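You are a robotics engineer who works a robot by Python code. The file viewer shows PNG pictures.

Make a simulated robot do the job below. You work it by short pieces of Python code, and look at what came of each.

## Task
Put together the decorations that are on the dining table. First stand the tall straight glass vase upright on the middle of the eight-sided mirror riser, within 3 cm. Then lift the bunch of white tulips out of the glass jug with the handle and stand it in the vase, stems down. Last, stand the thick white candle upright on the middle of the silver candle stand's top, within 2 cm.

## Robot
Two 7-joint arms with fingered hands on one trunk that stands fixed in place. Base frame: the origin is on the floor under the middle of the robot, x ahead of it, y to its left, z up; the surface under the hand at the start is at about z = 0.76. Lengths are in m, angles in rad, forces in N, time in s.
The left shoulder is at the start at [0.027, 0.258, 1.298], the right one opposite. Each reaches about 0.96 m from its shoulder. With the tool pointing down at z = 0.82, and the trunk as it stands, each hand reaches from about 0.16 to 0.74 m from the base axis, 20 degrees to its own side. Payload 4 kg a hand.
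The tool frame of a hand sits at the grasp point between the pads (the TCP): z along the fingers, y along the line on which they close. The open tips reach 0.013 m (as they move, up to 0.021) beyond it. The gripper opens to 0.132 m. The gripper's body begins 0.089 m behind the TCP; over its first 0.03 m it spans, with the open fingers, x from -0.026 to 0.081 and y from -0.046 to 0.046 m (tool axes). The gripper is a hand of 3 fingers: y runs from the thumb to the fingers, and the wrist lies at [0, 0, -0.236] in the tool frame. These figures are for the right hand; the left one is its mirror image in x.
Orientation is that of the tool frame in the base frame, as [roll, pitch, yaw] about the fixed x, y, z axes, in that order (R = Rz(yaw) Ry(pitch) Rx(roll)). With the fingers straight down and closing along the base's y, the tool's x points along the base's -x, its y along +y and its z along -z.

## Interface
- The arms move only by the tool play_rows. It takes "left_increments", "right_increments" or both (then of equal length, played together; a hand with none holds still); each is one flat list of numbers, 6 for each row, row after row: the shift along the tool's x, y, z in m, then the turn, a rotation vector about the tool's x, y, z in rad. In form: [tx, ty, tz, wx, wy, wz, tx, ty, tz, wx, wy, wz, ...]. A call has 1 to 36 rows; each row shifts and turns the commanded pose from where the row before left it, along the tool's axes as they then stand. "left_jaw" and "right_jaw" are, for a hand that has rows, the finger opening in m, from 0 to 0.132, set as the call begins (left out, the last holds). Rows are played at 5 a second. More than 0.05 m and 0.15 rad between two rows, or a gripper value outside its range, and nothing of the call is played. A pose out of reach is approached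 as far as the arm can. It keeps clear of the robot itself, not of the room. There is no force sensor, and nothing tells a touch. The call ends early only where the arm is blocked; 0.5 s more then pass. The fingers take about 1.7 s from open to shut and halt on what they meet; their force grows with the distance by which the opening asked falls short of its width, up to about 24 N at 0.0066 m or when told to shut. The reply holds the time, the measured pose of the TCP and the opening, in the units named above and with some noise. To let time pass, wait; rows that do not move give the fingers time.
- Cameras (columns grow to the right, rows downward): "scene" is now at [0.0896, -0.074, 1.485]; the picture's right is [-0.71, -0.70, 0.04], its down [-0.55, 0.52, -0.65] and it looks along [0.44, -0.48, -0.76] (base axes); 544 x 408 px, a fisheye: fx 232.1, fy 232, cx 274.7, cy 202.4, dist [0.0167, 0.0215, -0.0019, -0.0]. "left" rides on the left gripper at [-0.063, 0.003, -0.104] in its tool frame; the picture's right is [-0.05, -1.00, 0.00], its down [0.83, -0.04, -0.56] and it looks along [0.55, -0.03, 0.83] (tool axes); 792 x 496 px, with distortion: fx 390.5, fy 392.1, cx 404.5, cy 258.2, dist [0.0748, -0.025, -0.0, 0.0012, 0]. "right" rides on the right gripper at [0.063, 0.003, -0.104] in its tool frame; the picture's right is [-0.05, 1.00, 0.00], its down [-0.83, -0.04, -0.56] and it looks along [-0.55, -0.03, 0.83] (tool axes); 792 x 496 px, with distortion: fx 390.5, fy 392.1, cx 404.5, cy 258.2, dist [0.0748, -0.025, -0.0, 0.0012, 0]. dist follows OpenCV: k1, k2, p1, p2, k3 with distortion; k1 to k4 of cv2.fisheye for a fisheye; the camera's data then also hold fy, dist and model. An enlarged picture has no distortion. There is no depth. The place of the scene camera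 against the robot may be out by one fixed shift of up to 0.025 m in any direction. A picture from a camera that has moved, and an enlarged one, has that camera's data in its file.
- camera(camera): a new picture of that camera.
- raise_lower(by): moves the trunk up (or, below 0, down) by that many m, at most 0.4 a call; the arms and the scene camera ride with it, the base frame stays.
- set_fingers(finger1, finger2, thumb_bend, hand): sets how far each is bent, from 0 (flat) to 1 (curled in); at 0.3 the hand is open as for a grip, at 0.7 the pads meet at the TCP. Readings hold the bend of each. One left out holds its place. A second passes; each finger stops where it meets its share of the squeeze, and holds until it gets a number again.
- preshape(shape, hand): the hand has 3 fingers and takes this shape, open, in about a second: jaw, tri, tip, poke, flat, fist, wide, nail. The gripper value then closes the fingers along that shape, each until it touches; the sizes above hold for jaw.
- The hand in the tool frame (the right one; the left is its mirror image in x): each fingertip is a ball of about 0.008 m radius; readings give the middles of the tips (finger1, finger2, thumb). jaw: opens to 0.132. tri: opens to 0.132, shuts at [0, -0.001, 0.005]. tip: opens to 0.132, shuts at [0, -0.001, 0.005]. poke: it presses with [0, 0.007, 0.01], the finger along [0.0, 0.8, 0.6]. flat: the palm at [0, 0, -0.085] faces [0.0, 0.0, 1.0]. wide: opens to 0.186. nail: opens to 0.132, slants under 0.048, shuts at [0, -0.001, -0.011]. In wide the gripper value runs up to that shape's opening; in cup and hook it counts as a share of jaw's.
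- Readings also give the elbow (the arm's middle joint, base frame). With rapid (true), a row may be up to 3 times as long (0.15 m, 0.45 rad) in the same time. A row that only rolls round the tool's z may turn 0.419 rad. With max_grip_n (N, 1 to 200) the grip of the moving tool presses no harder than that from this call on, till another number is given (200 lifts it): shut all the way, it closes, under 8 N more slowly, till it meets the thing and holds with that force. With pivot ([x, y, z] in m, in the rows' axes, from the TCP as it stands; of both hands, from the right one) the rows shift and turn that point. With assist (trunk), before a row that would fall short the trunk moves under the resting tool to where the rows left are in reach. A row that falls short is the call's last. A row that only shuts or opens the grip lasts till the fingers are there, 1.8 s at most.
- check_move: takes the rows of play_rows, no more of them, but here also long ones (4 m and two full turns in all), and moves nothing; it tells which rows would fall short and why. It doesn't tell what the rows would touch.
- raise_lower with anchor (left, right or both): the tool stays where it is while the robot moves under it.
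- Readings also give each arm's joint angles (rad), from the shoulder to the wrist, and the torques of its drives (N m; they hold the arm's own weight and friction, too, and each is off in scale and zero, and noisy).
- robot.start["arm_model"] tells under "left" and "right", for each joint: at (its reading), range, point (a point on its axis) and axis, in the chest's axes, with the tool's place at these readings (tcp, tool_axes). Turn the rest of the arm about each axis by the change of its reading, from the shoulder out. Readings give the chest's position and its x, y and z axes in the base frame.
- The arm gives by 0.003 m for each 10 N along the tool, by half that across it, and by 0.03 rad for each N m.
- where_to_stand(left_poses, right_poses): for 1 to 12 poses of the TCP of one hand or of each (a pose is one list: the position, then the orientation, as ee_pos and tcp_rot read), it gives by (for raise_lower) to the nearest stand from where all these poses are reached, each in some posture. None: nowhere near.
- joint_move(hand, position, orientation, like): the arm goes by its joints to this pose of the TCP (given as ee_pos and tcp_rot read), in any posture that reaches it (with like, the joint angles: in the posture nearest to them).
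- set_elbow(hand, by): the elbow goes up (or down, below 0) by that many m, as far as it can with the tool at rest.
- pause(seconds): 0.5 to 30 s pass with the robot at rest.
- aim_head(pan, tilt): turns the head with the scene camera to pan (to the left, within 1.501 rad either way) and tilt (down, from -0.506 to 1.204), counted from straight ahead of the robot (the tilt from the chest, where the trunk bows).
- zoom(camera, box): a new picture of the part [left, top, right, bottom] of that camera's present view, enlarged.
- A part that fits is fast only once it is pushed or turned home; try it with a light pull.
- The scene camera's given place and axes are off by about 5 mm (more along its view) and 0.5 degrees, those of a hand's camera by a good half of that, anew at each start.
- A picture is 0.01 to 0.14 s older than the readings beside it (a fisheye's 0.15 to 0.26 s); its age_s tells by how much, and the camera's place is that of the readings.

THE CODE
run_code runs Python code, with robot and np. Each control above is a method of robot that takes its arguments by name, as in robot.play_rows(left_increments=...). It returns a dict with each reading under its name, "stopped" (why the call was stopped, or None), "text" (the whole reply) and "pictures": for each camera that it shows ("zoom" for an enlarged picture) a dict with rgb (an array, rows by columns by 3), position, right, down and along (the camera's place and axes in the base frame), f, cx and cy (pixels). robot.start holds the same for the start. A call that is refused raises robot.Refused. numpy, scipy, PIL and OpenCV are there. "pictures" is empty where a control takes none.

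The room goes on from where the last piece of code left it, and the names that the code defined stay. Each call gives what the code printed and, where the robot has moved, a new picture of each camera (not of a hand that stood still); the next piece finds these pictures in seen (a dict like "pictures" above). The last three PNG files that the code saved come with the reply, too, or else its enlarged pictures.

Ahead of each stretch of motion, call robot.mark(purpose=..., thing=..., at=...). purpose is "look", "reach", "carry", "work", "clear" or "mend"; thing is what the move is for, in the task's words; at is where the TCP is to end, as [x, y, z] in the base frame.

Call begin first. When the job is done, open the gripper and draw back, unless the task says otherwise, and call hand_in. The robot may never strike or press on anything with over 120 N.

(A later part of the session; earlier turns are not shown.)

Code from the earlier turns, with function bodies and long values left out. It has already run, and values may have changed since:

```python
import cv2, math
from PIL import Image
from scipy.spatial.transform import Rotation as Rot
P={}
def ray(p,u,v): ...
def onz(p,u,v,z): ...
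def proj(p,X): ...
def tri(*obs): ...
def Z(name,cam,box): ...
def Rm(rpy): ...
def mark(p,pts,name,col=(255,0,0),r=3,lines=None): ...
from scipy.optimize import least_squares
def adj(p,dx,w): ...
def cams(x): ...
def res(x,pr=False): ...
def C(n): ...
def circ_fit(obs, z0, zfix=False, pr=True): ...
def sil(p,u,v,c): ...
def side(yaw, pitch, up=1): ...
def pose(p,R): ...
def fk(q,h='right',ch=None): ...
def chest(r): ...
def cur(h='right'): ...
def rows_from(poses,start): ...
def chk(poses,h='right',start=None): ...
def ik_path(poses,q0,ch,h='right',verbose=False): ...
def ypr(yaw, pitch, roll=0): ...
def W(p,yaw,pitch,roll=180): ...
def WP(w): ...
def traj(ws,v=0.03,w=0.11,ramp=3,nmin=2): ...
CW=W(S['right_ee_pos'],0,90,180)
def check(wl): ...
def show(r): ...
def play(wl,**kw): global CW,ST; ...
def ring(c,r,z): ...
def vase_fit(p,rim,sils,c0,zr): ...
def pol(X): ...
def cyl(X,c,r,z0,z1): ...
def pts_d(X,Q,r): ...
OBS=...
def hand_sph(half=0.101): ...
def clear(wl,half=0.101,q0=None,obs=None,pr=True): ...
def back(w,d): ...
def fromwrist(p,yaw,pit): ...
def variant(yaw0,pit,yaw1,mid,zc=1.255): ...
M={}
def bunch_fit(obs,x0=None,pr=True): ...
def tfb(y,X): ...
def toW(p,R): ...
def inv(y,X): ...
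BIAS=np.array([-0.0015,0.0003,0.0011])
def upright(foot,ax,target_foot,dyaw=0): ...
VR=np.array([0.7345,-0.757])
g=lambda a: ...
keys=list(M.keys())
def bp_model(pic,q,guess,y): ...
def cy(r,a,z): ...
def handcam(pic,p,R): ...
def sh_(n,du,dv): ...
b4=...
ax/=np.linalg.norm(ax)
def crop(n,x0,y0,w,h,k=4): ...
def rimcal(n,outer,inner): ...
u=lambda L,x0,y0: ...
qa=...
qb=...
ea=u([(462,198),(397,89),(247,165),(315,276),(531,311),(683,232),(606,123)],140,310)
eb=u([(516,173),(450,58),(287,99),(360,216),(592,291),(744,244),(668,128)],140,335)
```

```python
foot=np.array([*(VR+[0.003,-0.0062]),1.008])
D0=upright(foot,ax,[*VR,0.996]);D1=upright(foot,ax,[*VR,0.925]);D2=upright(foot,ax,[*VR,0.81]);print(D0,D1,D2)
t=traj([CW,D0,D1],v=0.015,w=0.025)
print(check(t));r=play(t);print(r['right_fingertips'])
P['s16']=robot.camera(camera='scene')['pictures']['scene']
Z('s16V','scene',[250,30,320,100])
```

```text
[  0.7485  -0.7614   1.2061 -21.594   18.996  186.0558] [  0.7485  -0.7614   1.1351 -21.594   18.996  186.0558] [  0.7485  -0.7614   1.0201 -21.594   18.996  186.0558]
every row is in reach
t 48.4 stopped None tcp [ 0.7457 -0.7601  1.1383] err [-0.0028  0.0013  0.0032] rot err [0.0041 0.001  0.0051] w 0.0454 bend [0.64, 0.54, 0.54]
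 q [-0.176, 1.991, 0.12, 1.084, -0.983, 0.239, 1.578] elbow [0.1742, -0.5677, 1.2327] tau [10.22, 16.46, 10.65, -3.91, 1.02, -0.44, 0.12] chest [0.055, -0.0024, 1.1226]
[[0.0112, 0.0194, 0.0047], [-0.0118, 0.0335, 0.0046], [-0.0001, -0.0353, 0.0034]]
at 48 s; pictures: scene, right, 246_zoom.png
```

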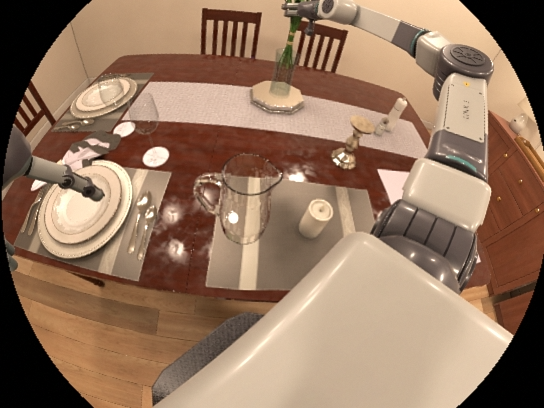

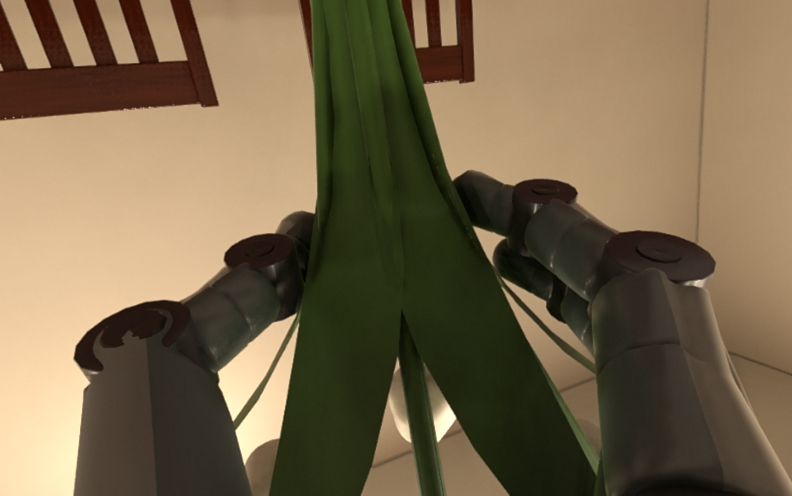

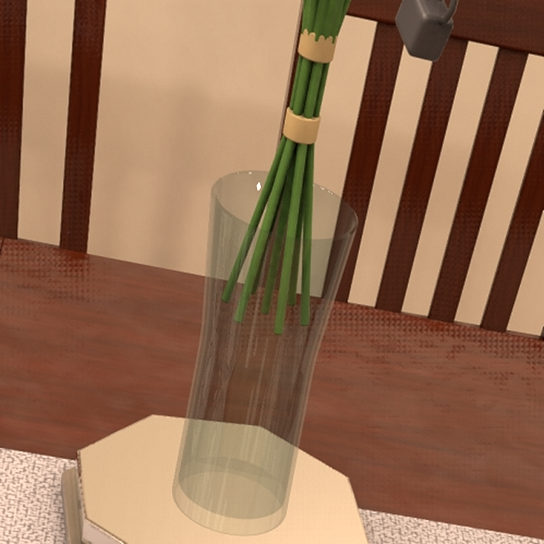

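```python
t=traj([CW,D2],v=0.014);print(check(t));r=play(t);print(r['right_fingertips'])
Z('s17V','scene',[250,35,320,105])
```

```text
every row is in reach
t 50.9 stopped None tcp [ 0.7455 -0.7605  1.0232] err [-0.003   0.0009  0.0031] rot err [ 0.0027 -0.0017  0.003 ] w 0.0451 bend [0.64, 0.54, 0.54]
 q [-0.396, 1.904, 0.18, 1.126, -0.946, 0.031, 1.518] elbow [0.1836, -0.5797, 1.1896] tau [9.42, 14.17, 9.75, -3.4, 0.8, -0.09, 0.06] chest [0.0548, -0.0023, 1.1226]
[[0.0112, 0.0194, 0.0047], [-0.0118, 0.0335, 0.0046], [-0.0006, -0.0334, 0.0035]]
at 51 s; pictures: scene, right, 250_zoom.png
```

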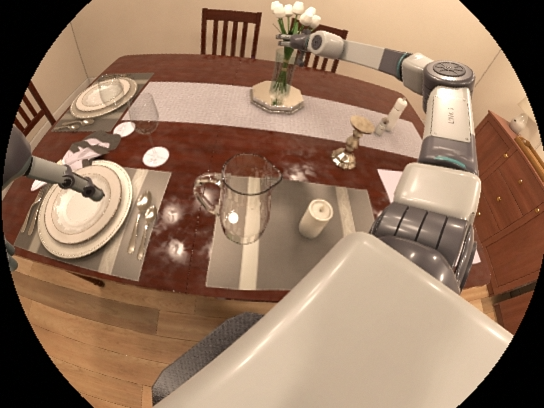

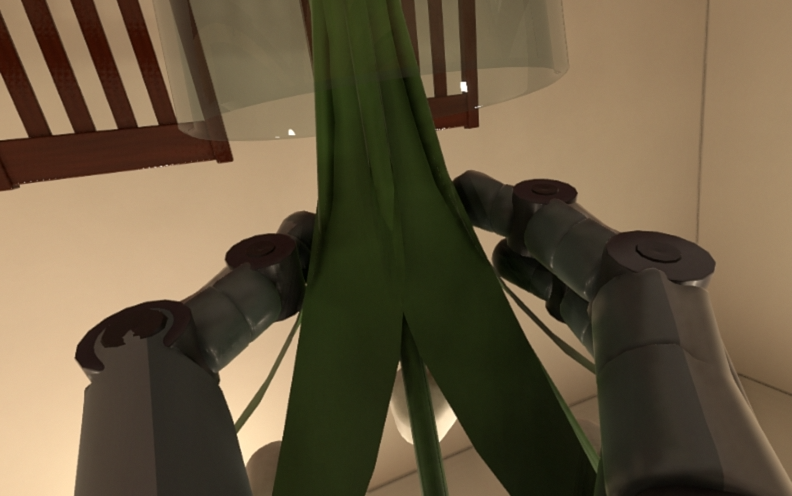

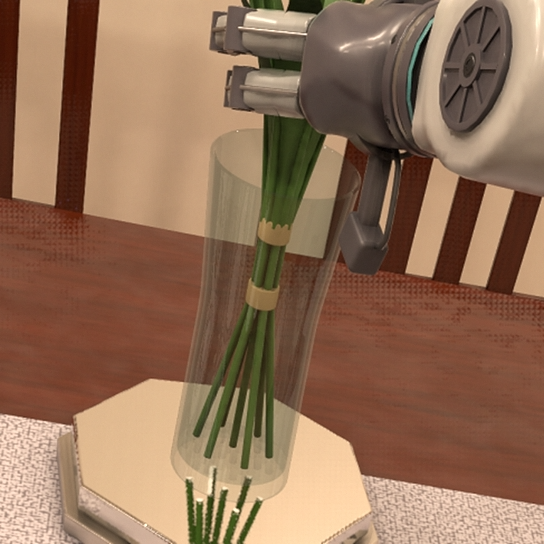

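```python
B2=CW.copy();yw=np.radians(CW[3]);B2[:2]-=0.17*np.array([np.cos(yw),np.sin(yw)])
t=traj([CW,B2],v=0.03);print(check(t));clear(t,obs={'stand':OBS['stand'],'vase':OBS['vase']})
robot.mark(purpose='clear',thing='bunch of white tulips',at=B2[:3].tolist())
r=play([CW],right_jaw=0.132);print(r['right_fingertips'])
Z('s18V','scene',[235,0,345,110])
```

```text
every row is in reach
{('stand', 'arm'): (0.067, 6), ('vase', 'hand'): (0.037, 0)}
t 52.8 stopped None tcp [ 0.746  -0.7617  1.0209] err [-0.0025 -0.0003  0.0008] rot err [ 0.0023 -0.0001  0.0043] w 0.1321 bend [0.3, 0.29, 0.3]
 q [-0.398, 1.904, 0.182, 1.126, -0.946, 0.035, 1.517] elbow [0.1808, -0.5773, 1.1891] tau [9.77, 14.55, 9.36, -4.11, 0.79, -0.32, 0.08] chest [0.0549, -0.0023, 1.1226]
[[0.0117, 0.0745, 0.0052], [-0.013, 0.0747, 0.0049], [-0.0009, -0.0745, 0.004]]
at 53 s; pictures: scene, right, 254_zoom.png
```

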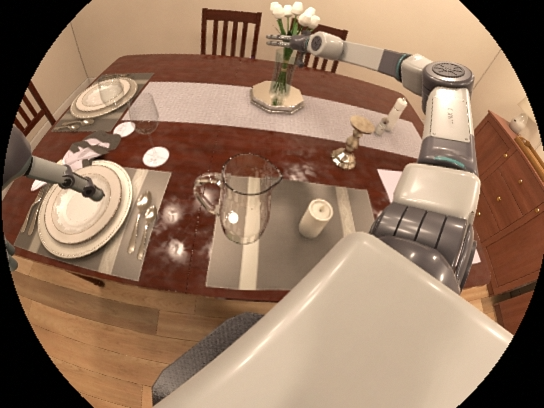

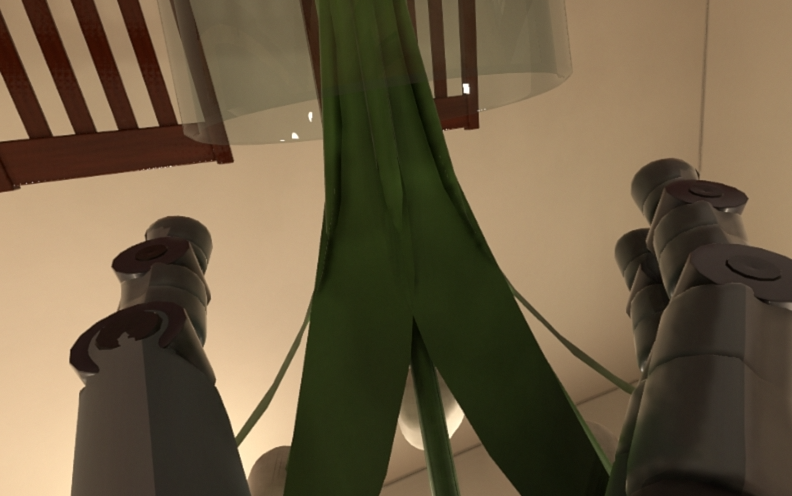

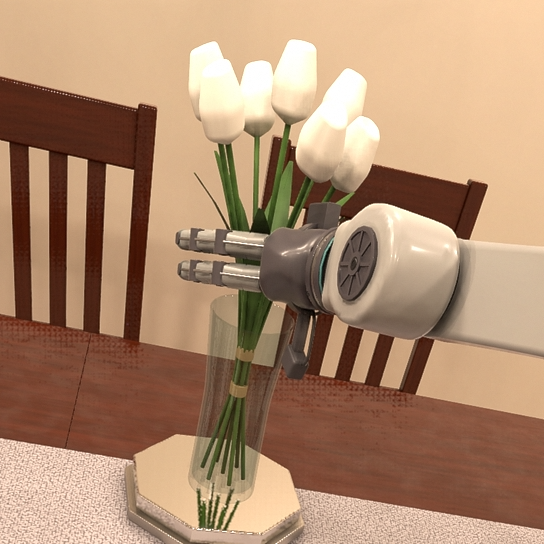

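```python
r=play(t)
Z('s19C','scene',[285,185,350,250]);Z('s19S','scene',[320,105,390,175]);Z('s19V','scene',[235,0,345,110])
```

```text
t 55.4 stopped None tcp [ 0.5879 -0.6994  1.0237] err [-0.0025 -0.0006  0.0036] rot err [ 0.0019 -0.001   0.0072] w 0.1321 bend [0.3, 0.3, 0.3]
 q [0.353, 2.313, -0.853, 1.789, -0.997, -0.335, 1.845] elbow [0.0854, -0.526, 1.3262] tau [4.95, 14.88, 7.54, -4.7, 0.74, -0.31, 0.08] chest [0.0544, -0.0009, 1.1202]
at 55 s; pictures: scene, right, 257_zoom.png, 258_zoom.png, 259_zoom.png
```

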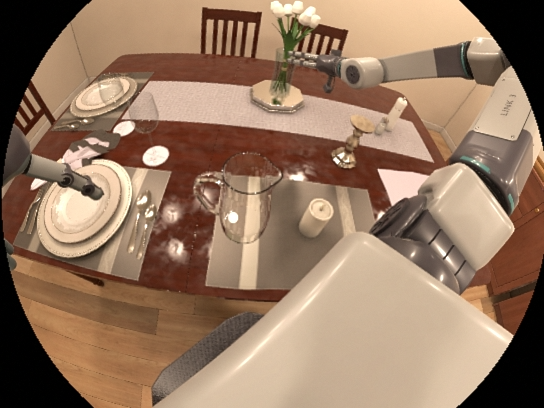

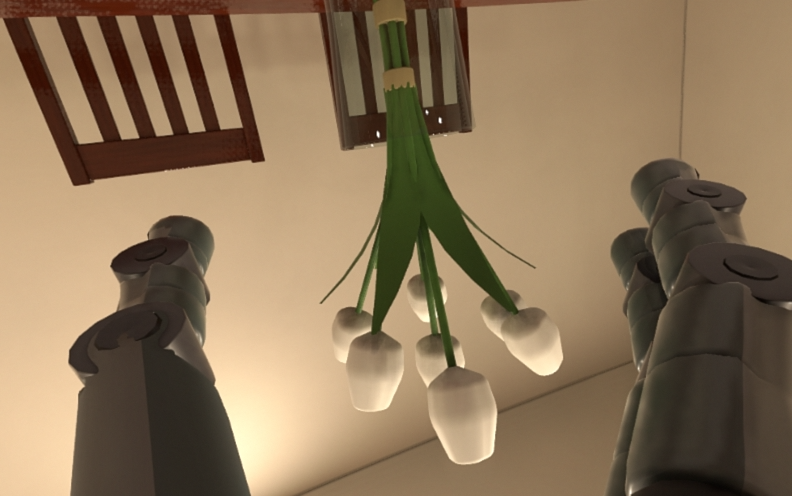

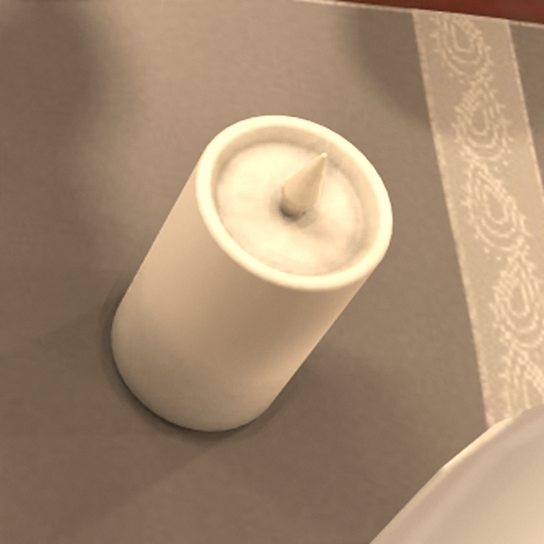

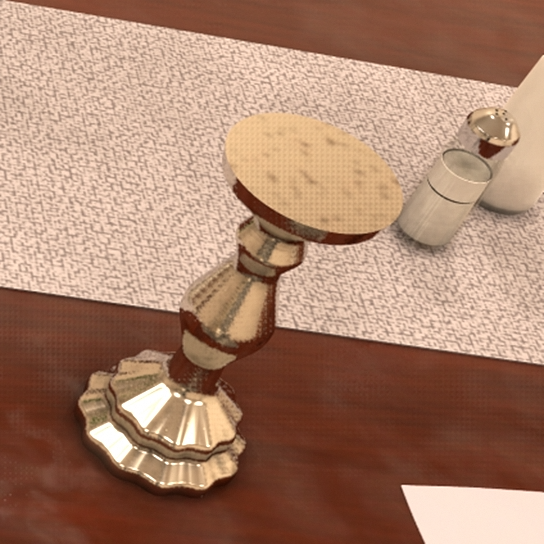

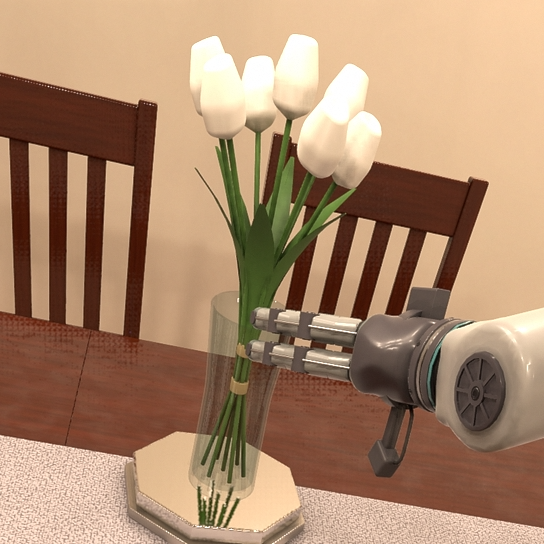

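```python
print(circ_fit([('sC',[(195,205),(208,171),(258,151),(310,170),(333,215),(320,254),(270,275),(215,252)]),('l11T',[(544,402),(556,368),(590,343),(625,340),(644,366),(632,410),(598,432),(560,428)]),('s19C',[(196,180),(215,138),(275,115),(345,140),(392,215),(372,270),(315,292),(240,265)])],0.865))
print('tip',tri((C('sC'),272,183),(C('l11T'),619,412),(C('s19C'),325,153)))
print(circ_fit([('s19C',[(111,335),(130,390),(170,423),(215,431),(255,420)])],0.768,True))
print(circ_fit([('s19S',[(224,148),(240,120),(285,113),(350,135),(395,175),(403,200),(385,226),(340,234),(280,215),(238,180)]),('rS',[(77,45),(90,140),(135,240),(200,310),(285,359),(370,375),(460,354),(535,275),(562,160),(550,60),(526,0),(80,0)])],0.93))
CC=np.array([0.247,-0.397]);SC=np.array([0.340,-0.701])
for yaw,pit in[(20,90),(45,90),(70,75),(100,75)]:
    G=W([*CC,0.84],yaw,pit);A=G+[0,0,0.11,0,0,0];Pl=W([*SC,1.01],0,pit)
    seq=traj([CW,W([0.40,-0.56,1.05],yaw*0.4,60),A],v=0.05,w=0.15,ramp=1)+[G,A]+traj([A,W([0.28,-0.52,1.04],yaw*0.6,pit),Pl+[0,0,0.03,0,0,0]],v=0.06,w=0.2,ramp=1)+[Pl]
    print(yaw,pit,len(seq),check(seq)[:260])
print(robot.where_to_stand(right_poses=[pose(*WP(W([*CC,0.84],20,90))),pose(*WP(W([*SC,1.04],0,90)))])['text'])
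```

```text
[ 0.2482 -0.3986  0.0312  0.8596] rms 0.0021111530590133347
[ 0.2482 -0.3986  0.0312  0.8596]
tip (array([ 0.2469, -0.3951,  0.8897]), [0.0006, 0.0008, 0.0005])
[ 0.2468 -0.3951  0.0299] rms 0.00017973882110364824
[ 0.2468 -0.3951  0.0299]
[ 0.341  -0.7003  0.0419  0.9336] rms 0.00043973210139360155
[ 0.341  -0.7003  0.0419  0.9336]
20 90 21 right hand would fall short: row 12, 13, 14 (row 12: joint 4 at its end (1 is at the shoulder); short by 0.009 m and 0.017 rad; another posture of the arm reaches the last pose; with assist the robot looks for a place from which the rows are in reach)
45 90 22 right hand would fall short: row 13, 14, 15 (row 13: joint 4 at its end (1 is at the shoulder); short by 0.007 m and 0.017 rad; another posture of the arm reaches the last pose; with assist the robot looks for a place from which the rows are in reach)
70 75 24 every row is in reach
100 75 29 every row is in reach
by: 0.1
at 55 s; pictures: scene
```

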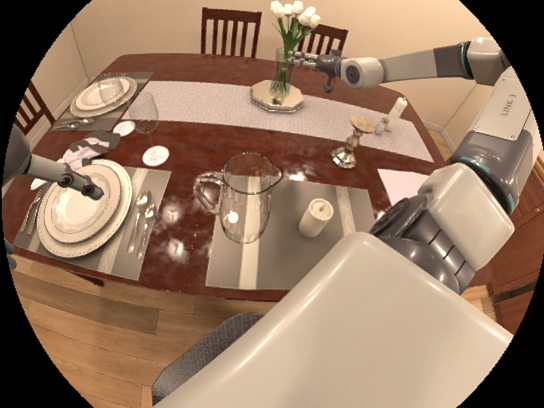

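```python
CC=np.array([0.247,-0.3955]);SC=np.array([0.3405,-0.7003])
robot.mark(purpose='reach',thing='thick white candle',at=[*CC,0.84])
r=robot.raise_lower(by=0.17);ST=r
CW=toW(np.array(r['right_ee_pos'])-BIAS,Rm(r['right_tcp_rot']));show(r);print(CW,r['left_ee_pos'])
OBS.pop('heads');OBS.pop('leaf');OBS['tulips']=lambda X:cyl(X,VR,0.11,1.05,1.21)
for yaw in (0,20,40):
    G=W([*CC,0.84],yaw,90);A=G+[0,0,0.11,0,0,0];Pl=W([*SC,1.01],0,90)
    t=traj([CW,W([0.33,-0.49,1.07],yaw*0.6-8,70),A],v=0.05,w=0.15,ramp=1)
    seq=t+[G,A]+traj([A,W([0.28,-0.52,1.04],yaw*0.6,90),Pl+[0,0,0.03,0,0,0]],v=0.06,w=0.2,ramp=1)+[Pl]
    print(yaw,len(seq),check(seq)[:260]);ik=clear(t+[G],half=0.074);print(ik[-1][:2])
```

```text
t 58.0 stopped None tcp [ 0.5893 -0.6987  1.1907] err [-0.0015  0.0003  0.0011] rot err [ 0. -0. -0.] w 0.1321 bend [0.3, 0.3, 0.3]
 q [0.318, 1.925, -0.773, 1.735, -0.271, -0.311, 0.787] elbow [0.0218, -0.582, 1.3948] tau [6.21, 16.19, 10.52, -1.73, 0.06, -0.06, 0.06] chest [-0.0102, -0.0029, 1.2983]
[  0.5908  -0.699    1.1896 -21.5752  18.9864 185.9707] [0.4084, 0.0415, 1.2408]
0 20 every row is in reach
{('candle', 'hand'): (0.011, 11), ('jug', 'hand'): (0.04, 9), ('jug', 'arm'): (0.071, 11)}
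(array([-0.8812,  2.5656, -0.4444,  2.2052, -0.8407, -0.1185,  1.7594]), array([ 0.266 , -0.4543,  1.44  ]))
20 20 every row is in reach
{('candle', 'hand'): (0.011, 11), ('jug', 'hand'): (0.058, 9), ('jug', 'arm'): (0.071, 11)}
(array([-0.878 ,  2.5656, -0.4493,  2.2104, -0.8019, -0.1211,  1.3627]), array([ 0.2654, -0.4544,  1.4407]))
40 21 every row is in reach
{('candle', 'hand'): (0.011, 12), ('jug', 'hand'): (0.052, 12), ('jug', 'arm'): (0.071, 12)}
(array([-0.8755,  2.5656, -0.453 ,  2.2146, -0.771 , -0.1233,  0.976 ]), array([ 0.265 , -0.4545,  1.4414]))
at 58 s; pictures: scene, right, left
```

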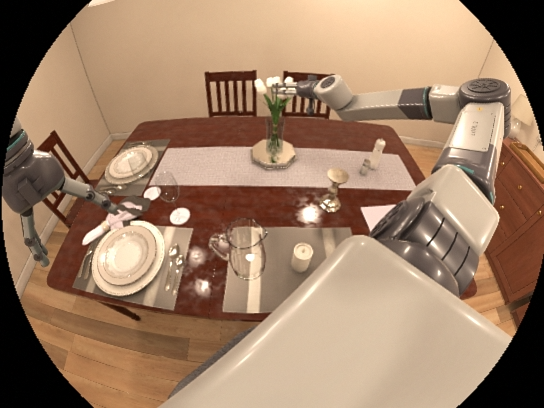

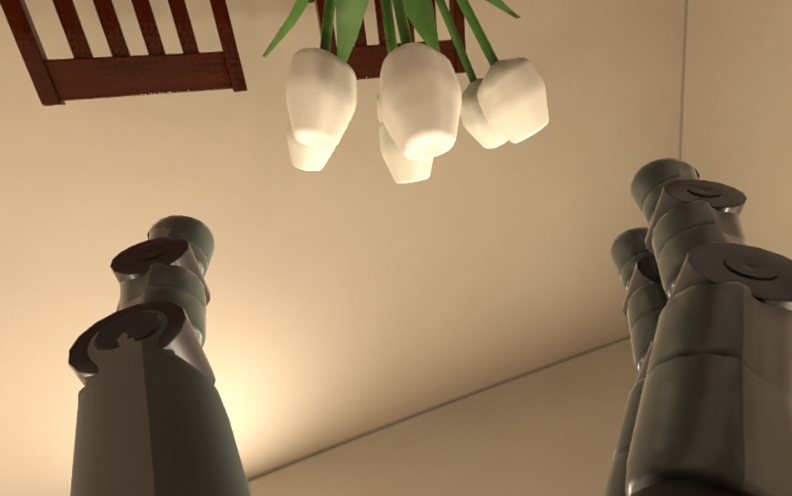

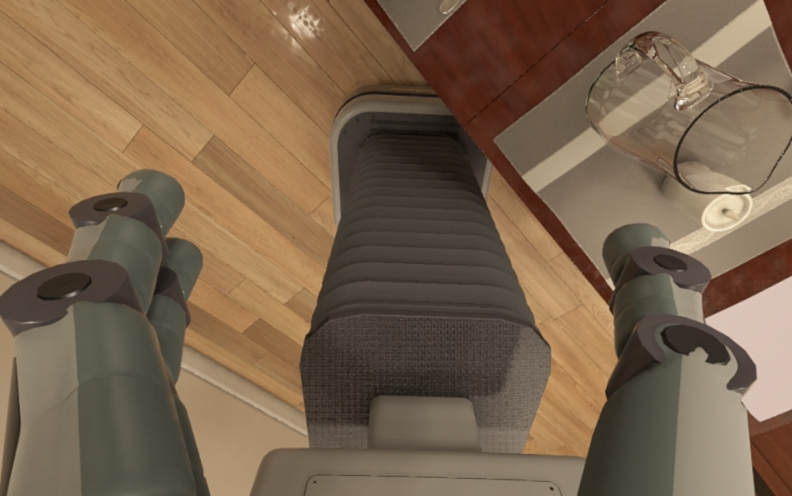

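```python
G3=W([*(CC-BIAS[:2]),0.838],20,90);A3=G3+[0,0,0.10,0,0,0]
t=traj([CW,W([0.32,-0.475,1.06],6,72,181),A3],v=0.04,w=0.12);print(len(t),check(t+[G3]));clear(t,half=0.074)
r=play(t,right_jaw=0.10)
P['r20']=robot.camera(camera='right')['pictures']['right']
th2=ring(CC,0.03,0.865);mark(P['r20'],np.vstack([th2,ring(CC,0.03,0.767),[[*CC,0.8897]]]),'a.png',r=1)
```

```text
16 every row is in reach
{('candle', 'hand'): (0.059, 15), ('jug', 'hand'): (0.056, 12), ('tulips', 'hand'): (0.054, 0)}
t 61.6 stopped None tcp [ 0.2436 -0.3949  0.9426] err [-0.0049  0.0009  0.0046] rot err [ 0.0015  0.0005 -0.0045] w 0.0993 bend [0.4, 0.4, 0.4]
 q [-0.141, 2.283, -0.581, 2.347, -1.457, 0.546, 1.785] elbow [0.0924, -0.5268, 1.4998] tau [5.13, 10.01, 5.33, -0.12, 0.42, 0.33, 0.05] chest [-0.0104, -0.0009, 1.2978]
at 62 s; pictures: scene, right, a.png
```

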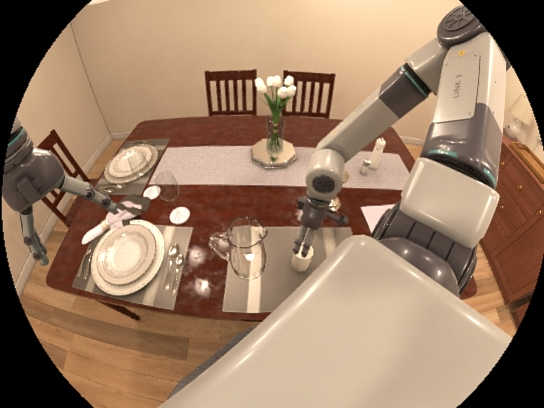

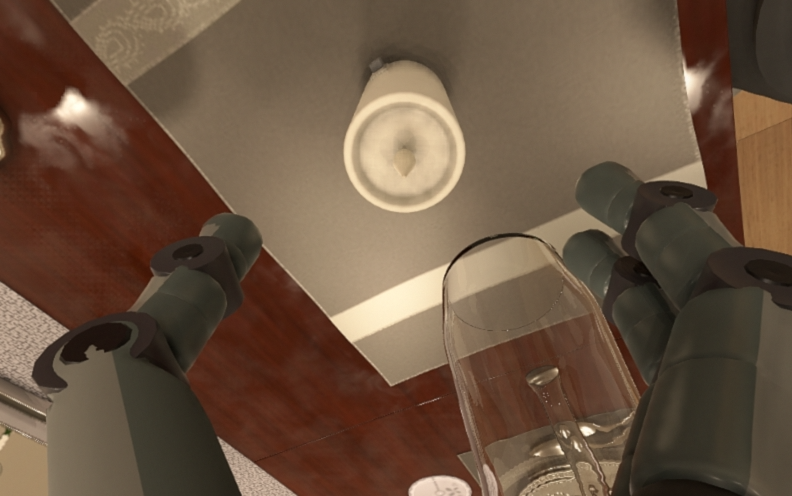

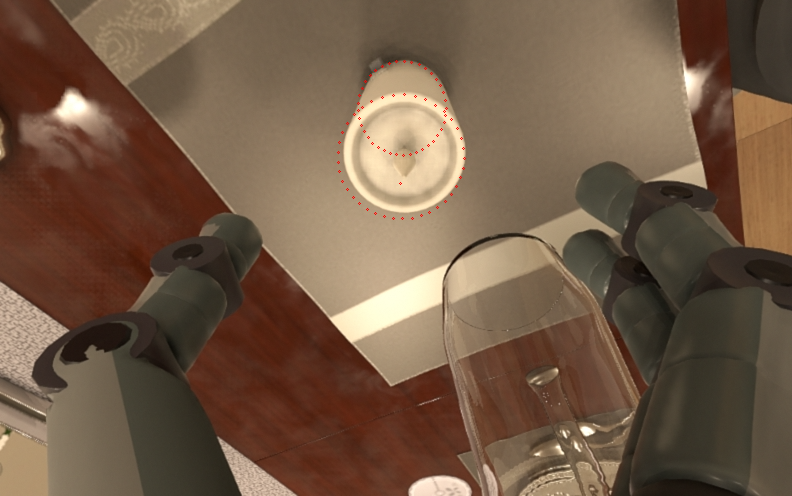

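```python
ps=[robot.camera(camera='right')['pictures']['right'] for i in range(4)];print([q['position'] for q in ps])
pic=dict(ps[0]);pic['position']=np.mean([q['position'] for q in ps],0)
for k in('right','down','along'): pic[k]=np.mean([q[k] for q in ps],0)
top=[(344,152),(355,116),(380,98),(405,93),(435,101),(458,124),(465,152),(455,187),(430,207),(403,212),(372,202),(351,180)]
for zz in(0.855,0.86,0.865):
    X=np.array([onz(pic,*q,zz) for q in top]);s=least_squares(lambda y:np.hypot(*(X[:,:2]-y[:2]).T)-y[2],[*CC,0.03]);print(zz,s.x)
Rm_=WP(CW)[1];tcp=pic['position']-Rm_@np.array([0.063,0.003,-0.104]);print('tcp',tcp,tcp-CW[:3])
print(onz(pic,404,176,0.887),onz(pic,403,60,0.767))
```

```text
[array([ 0.1831, -0.4129,  1.0462]), array([ 0.1831, -0.4129,  1.0462]), array([ 0.1831, -0.4129,  1.0462]), array([ 0.1831, -0.4129,  1.0462])]
0.855 [ 0.2476 -0.3935  0.0301]
0.86 [ 0.2459 -0.394   0.0293]
0.865 [ 0.2442 -0.3945  0.0285]
tcp [ 0.2433 -0.3942  0.9422] [-0.0052  0.0016  0.0042]
[ 0.2444 -0.3948  0.887 ] [ 0.2174 -0.4038  0.767 ]
at 62 s; pictures: none, as the robot has not moved
```

```python
BIAS=np.array([-0.005,0.0013,0.0044])
G3=W(np.array([0.246,-0.394,0.836])-BIAS,20,90)
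t=traj([CW,G3],v=0.025);print(check(t))
r=play(t)
r=play([G3],right_jaw=0.0,max_grip_n=15);print(r['right_fingertips'])
```

```text
every row is in reach
t 63.4 stopped None tcp [ 0.2482 -0.3933  0.8334] err [-0.0028  0.002   0.0018] rot err [0.0012 0.0015 0.0045] w 0.0993 bend [0.4, 0.4, 0.4]
 q [-0.634, 1.993, -0.218, 2.159, -1.857, 0.616, 2.065] elbow [0.1337, -0.5699, 1.3835] tau [7.11, 9.53, 5.32, 1.56, 0.41, 0.36, 0.09] chest [-0.0107, -0.0012, 1.299]
t 66.1 stopped None tcp [ 0.2484 -0.3934  0.8337] err [-0.0026  0.0019  0.0021] rot err [ 0.0018 -0.0004  0.0045] w 0.053 bend [0.56, 0.57, 0.51]
 q [-0.632, 1.995, -0.22, 2.159, -1.855, 0.614, 2.065] elbow [0.1347, -0.5708, 1.3801] tau [7.47, 8.86, 5.43, 2.02, 0.43, 0.36, 0.01] chest [-0.0107, -0.0013, 1.2989]
[[0.0118, 0.0305, 0.0052], [-0.0116, 0.0298, 0.007], [-0.0004, -0.0397, 0.0033]]
at 66 s; pictures: scene, right
```

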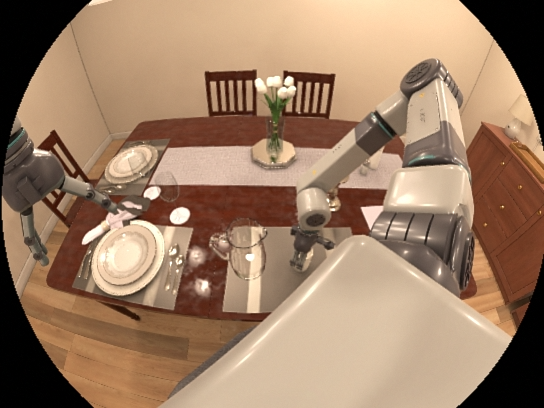

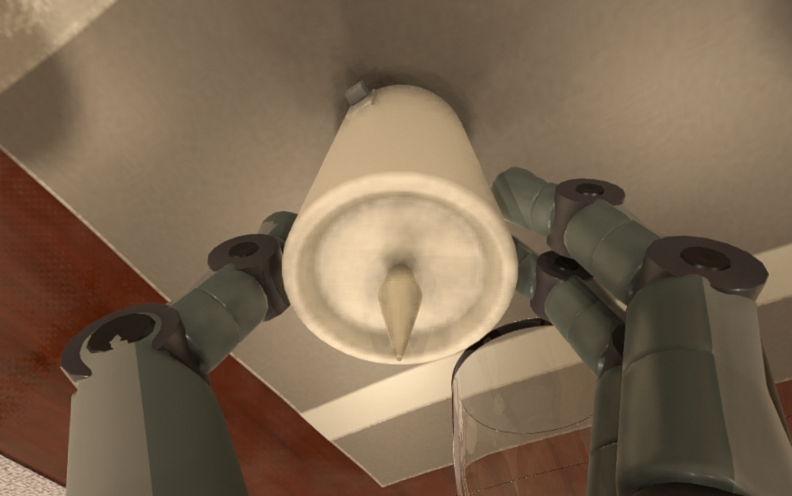

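```python
P['r21']=seen['right'];pic=P['r21']
top=[(283,265),(297,215),(340,182),(400,172),(460,183),(503,220),(517,268),(505,315),(462,351),(400,364),(335,350),(295,312)]
for zz in(0.855,0.86,0.865):
    X=np.array([onz(pic,*q,zz) for q in top]);s=least_squares(lambda y:np.hypot(*(X[:,:2]-y[:2]).T)-y[2],[*CC,0.03]);print(zz,s.x,s.x[:2]-cur()[0][:2])
BIAS=np.array([-0.003,0.0015,0.0025])
off=np.array([0.001,-0.0033])   # candle axis from the TCP, at yaw 20
off0=Rot.from_euler('z',np.radians(-20)).apply([*off,0])[:2]
ZPL=0.8336+(0.9345-0.767)
PL=W(np.array([*(SC-off0),ZPL])-BIAS,0,90);AB3=PL+[0,0,0.025,0,0,0]
t=traj([CW,CW+[0,0,0.05,0,0,0],W([0.27,-0.48,1.0],14,90),W([0.315,-0.615,1.04],5,90),AB3],v=0.03,w=0.1);print(len(t),check(t+[PL]))
print([(round(float(np.hypot(*(a[:2]-SC))),3),round(float(a[2]-0.064),3)) for a in t]);clear(t,half=0.04)
robot.mark(purpose='carry',thing='thick white candle',at=(PL[:3]+BIAS).tolist())
r=play(t);print(r['right_fingertips'])
Z('s22S','scene',[303,135,383,215])
```

```text
0.855 [ 0.2506 -0.3932  0.0318] [0.0022 0.0002]
0.86 [ 0.2469 -0.3943  0.0299] [-0.0015 -0.0009]
0.865 [ 0.2432 -0.3953  0.028 ] [-0.0052 -0.0019]
17 every row is in reach
[(0.318, 0.775), (0.318, 0.797), (0.317, 0.826), (0.308, 0.854), (0.293, 0.879), (0.274, 0.902), (0.252, 0.922), (0.228, 0.938), (0.201, 0.95), (0.174, 0.961), (0.145, 0.969), (0.117, 0.974), (0.087, 0.976), (0.058, 0.974), (0.029, 0.968), (0.009, 0.962), (0.004, 0.96)]
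{('stand', 'hand'): (0.075, 16), ('candle', 'hand'): (-0.005, 0), ('jug', 'hand'): (0.056, 0), ('jug', 'arm'): (0.068, 0)}
t 70.0 stopped None tcp [ 0.3385 -0.6982  1.0274] err [-0.0052  0.0002  0.0038] rot err [0.0026 0.001  0.0016] w 0.0516 bend [0.56, 0.57, 0.52]
 q [0.136, 2.082, -0.815, 1.484, -0.887, 1.014, 1.037] elbow [0.0333, -0.5692, 1.4446] tau [5.53, 17.73, 8.04, -3.91, 0.71, 0.38, 0.02] chest [-0.0103, -0.0023, 1.3003]
[[0.0118, 0.0305, 0.0052], [-0.0107, 0.0293, 0.0053], [-0.0008, -0.0393, 0.0041]]
at 70 s; pictures: scene, right, 286_zoom.png
```

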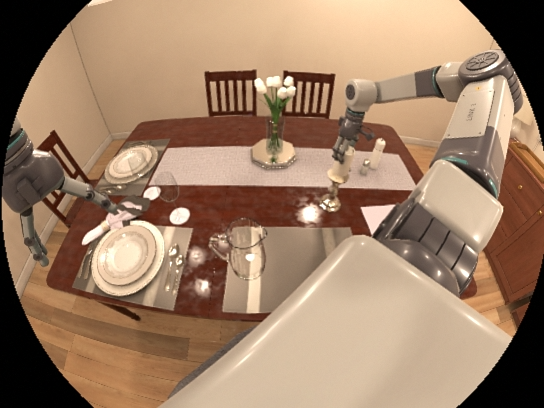

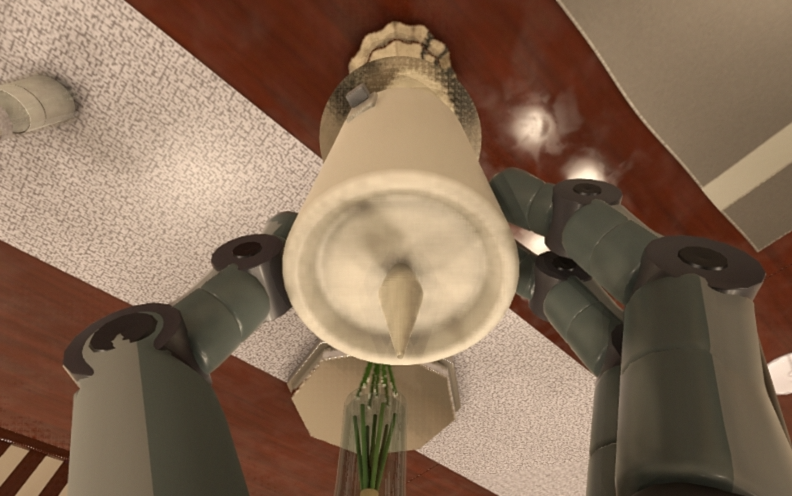

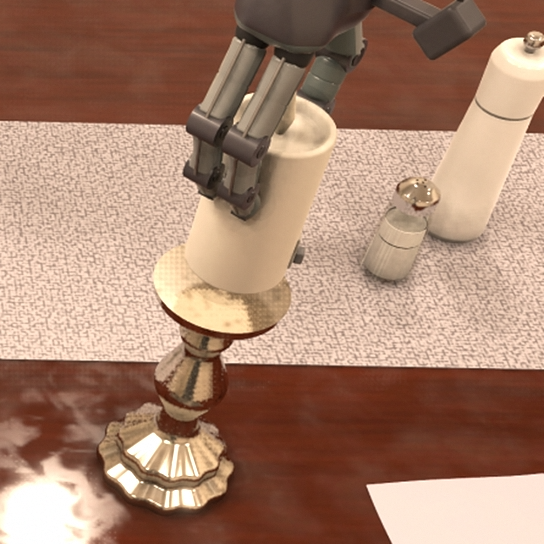

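```python
P['r22']=seen['right'];pic=P['r22']
def cfit(pic,pts,z=None,r=None,c0=SC):
    def f(y):
        zz=z if z is not None else y[2];rr=r if r is not None else y[2]
        X=np.array([onz(pic,*q,zz) for q in pts]);return np.hypot(*(X[:,:2]-y[:2]).T)-rr
    s=least_squares(f,[*c0,0.04 if z is not None else 0.95]);return s.x
sp=[(322,159),(320,125),(333,93),(352,71),(400,57),(445,70),(470,98),(481,130),(479,158)]
print('stand hand',cfit(pic,sp,r=0.0419),cfit(pic,sp,z=0.9345))
print('candle top',cfit(pic,[(283,265),(297,215),(340,182),(400,172),(460,183),(503,220),(518,268),(505,315),(462,351),(400,364),(335,350),(295,312)],r=0.030))
print('candle foot',cfit(pic,[(377,90),(400,85),(425,90),(445,104),(459,122)],z=0.961))
q=C('s22S')
print('scene stand',cfit(q,[(153,278),(165,255),(163,300),(195,323),(240,334),(275,325),(291,298)],z=0.9345))
for zz in(0.955,0.96,0.965): print('scene candle',zz,cfit(q,[(185,255),(197,276),(225,290),(255,292),(280,280)],z=zz))
```

```text
stand hand [ 0.3442 -0.6997  0.93  ] [ 0.3427 -0.6996  0.041 ]
candle top [ 0.2484 -0.6925  1.1324]
candle foot [ 0.3373 -0.6988  0.0285]
scene stand [ 0.3402 -0.7009  0.0417]
scene candle 0.955 [ 0.3394 -0.7031  0.0296]
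scene candle 0.96 [ 0.337  -0.6972  0.0294]
scene candle 0.965 [ 0.3346 -0.6914  0.0291]
at 70 s; pictures: none, as the robot has not moved
```

```python
B=CW.copy();dx=np.array([0.0045,-0.0015])
r=play([B+[*(dx*min(1,d/0.018)),-d,0,0,0] for d in (0.005,0.013,0.02,0.025,0.028,0.030)]);print(r['right_fingertips'])
P['r23']=robot.camera(camera='right')['pictures']['right']
Z('s23S','scene',[313,145,368,200])
print(P['r23']['position'],P['r22']['position'])
```

```text
t 71.5 stopped None tcp [ 0.346  -0.7003  1.0028] err [-0.0022 -0.0004  0.0092] rot err [-0.0006 -0.002  -0.0006] w 0.0521 bend [0.57, 0.58, 0.52]
 q [0.08, 2.026, -0.78, 1.45, -0.915, 0.984, 1.051] elbow [0.045, -0.5725, 1.4264] tau [3.45, 13.85, 5.31, -2.67, 0.29, 0.28, 0.1] chest [-0.0108, -0.0014, 1.3002]
[[0.0121, 0.0299, 0.0054], [-0.0107, 0.0293, 0.0053], [-0.0008, -0.0393, 0.0041]]
[ 0.2837 -0.696   1.106 ] [ 0.2783 -0.6942  1.1324]
at 71 s; pictures: scene, right, 290_zoom.png
```

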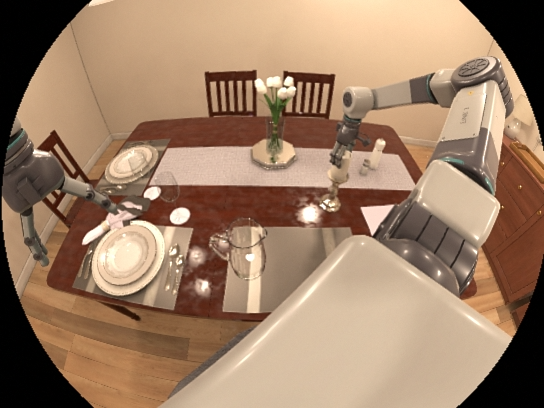

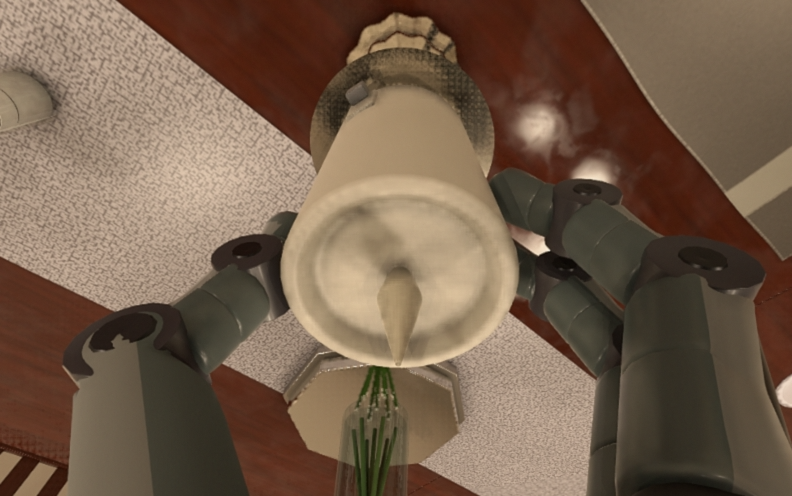

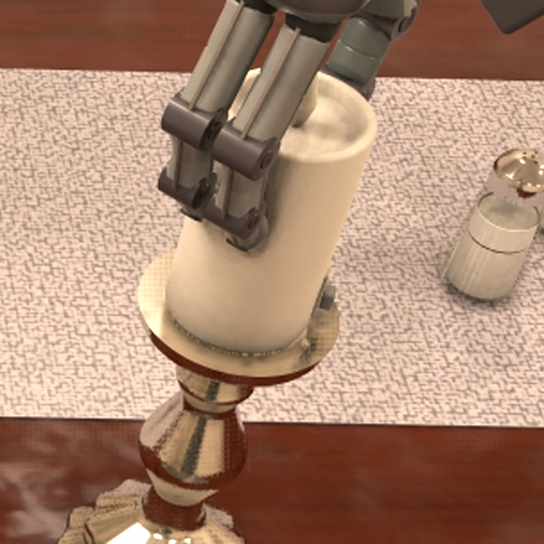

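```python
UP=CW+[0,0,0.17,0,0,0]
t=traj([CW,UP],v=0.03);print(check(t))
robot.mark(purpose='clear',thing='thick white candle',at=(UP[:3]+BIAS).tolist())
r=play([CW],right_jaw=0.132)
if r['right_gripper_width']>0.11:
    r=play(t)
Z('s24S','scene',[308,135,378,215]);Z('s24V','scene',[228,70,328,175]);Z('s24A','scene',[60,120,400,320])
```

```text
every row is in reach
t 73.4 stopped None tcp [ 0.3459 -0.7006  0.9958] err [-0.0023 -0.0007  0.0022] rot err [0.0026 0.002  0.0016] w 0.132 bend [0.3, 0.3, 0.3]
 q [0.077, 2.021, -0.78, 1.452, -0.918, 0.977, 1.052] elbow [0.0463, -0.5743, 1.426] tau [5.76, 17.47, 8.1, -3.86, 0.63, 0.46, 0.05] chest [-0.0102, -0.0026, 1.3018]
t 75.4 stopped None tcp [ 0.3461 -0.6983  1.166 ] err [-0.0021  0.0016  0.0024] rot err [0.0026 0.     0.0016] w 0.132 bend [0.3, 0.3, 0.28]
 q [0.218, 2.253, -0.733, 1.442, -0.796, 1.262, 0.993] elbow [0.017, -0.5343, 1.4973] tau [5.3, 17.1, 8.57, -4.83, 0.83, 0.31, 0.1] chest [-0.0103, -0.0025, 1.3018]
at 75 s; pictures: scene, right, 295_zoom.png, 296_zoom.png, 297_zoom.png
```

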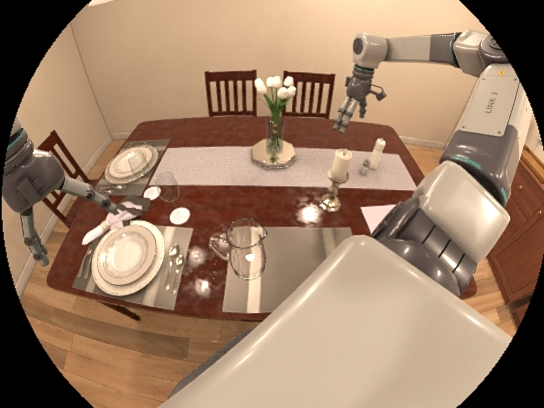

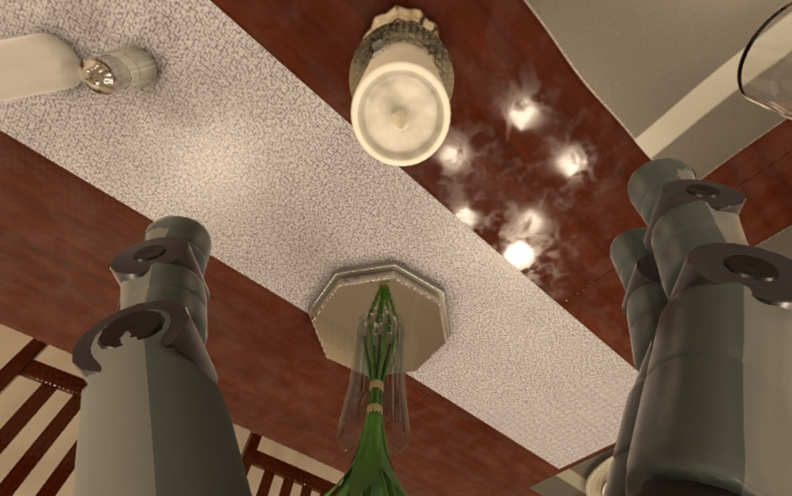

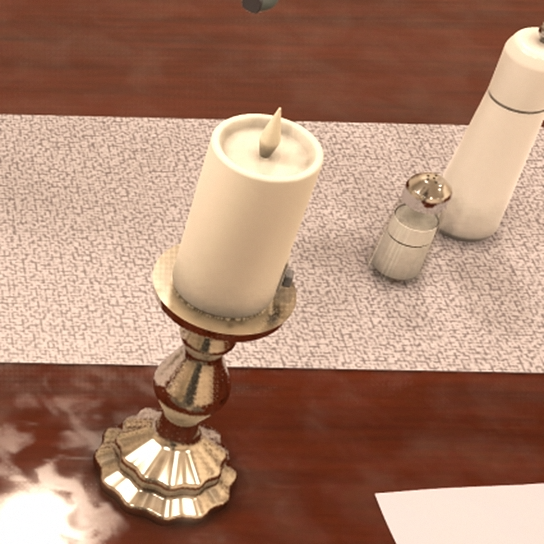

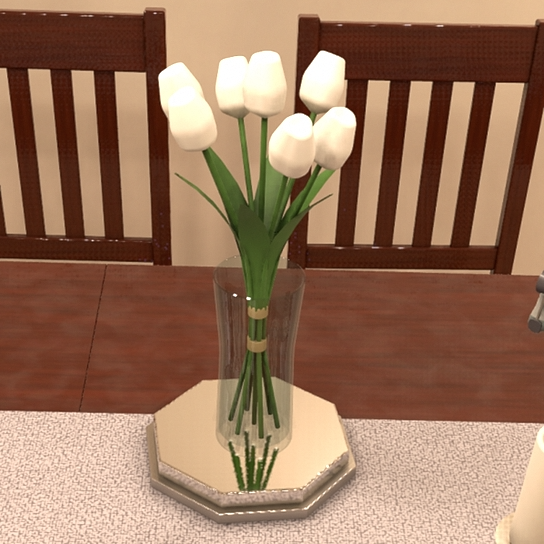

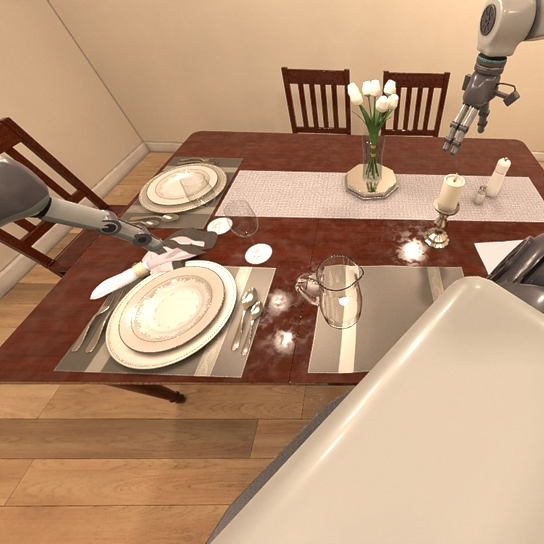

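```python
q=C('s24S')
a=cfit(q,[(151,275),(163,253),(160,300),(195,327),(240,337),(280,326),(297,298)],z=0.935);b=cfit(q,[(174,283),(186,302),(215,317),(245,319),(268,309)],z=0.936)
print('stand',a,'candle',b,'offset',np.hypot(*(a[:2]-b[:2])))
q=C('s24V')
rc=np.array([onz(q,*p_,0.801) for p_ in [(205,380),(280,378),(338,411),(348,455),(297,489),(215,490),(159,460),(153,413)]]).mean(0)
v=cfit(q,[(215,436),(225,450),(253,458),(280,452),(292,438)],z=0.801,c0=VR)
print('riser',rc,'vase',v,'offset',np.hypot(*(rc[:2]-v[:2])))
```

```text
stand [ 0.3399 -0.6992  0.0423] candle [ 0.3399 -0.699   0.0295] offset 0.00014708332039904578
riser [ 0.7364 -0.7572  0.801 ] vase [ 0.7319 -0.7587  0.0434] offset 0.004788626756632157
at 75 s; pictures: none, as the robot has not moved
```

Request:
hand_in()

```text
Handed in.
```

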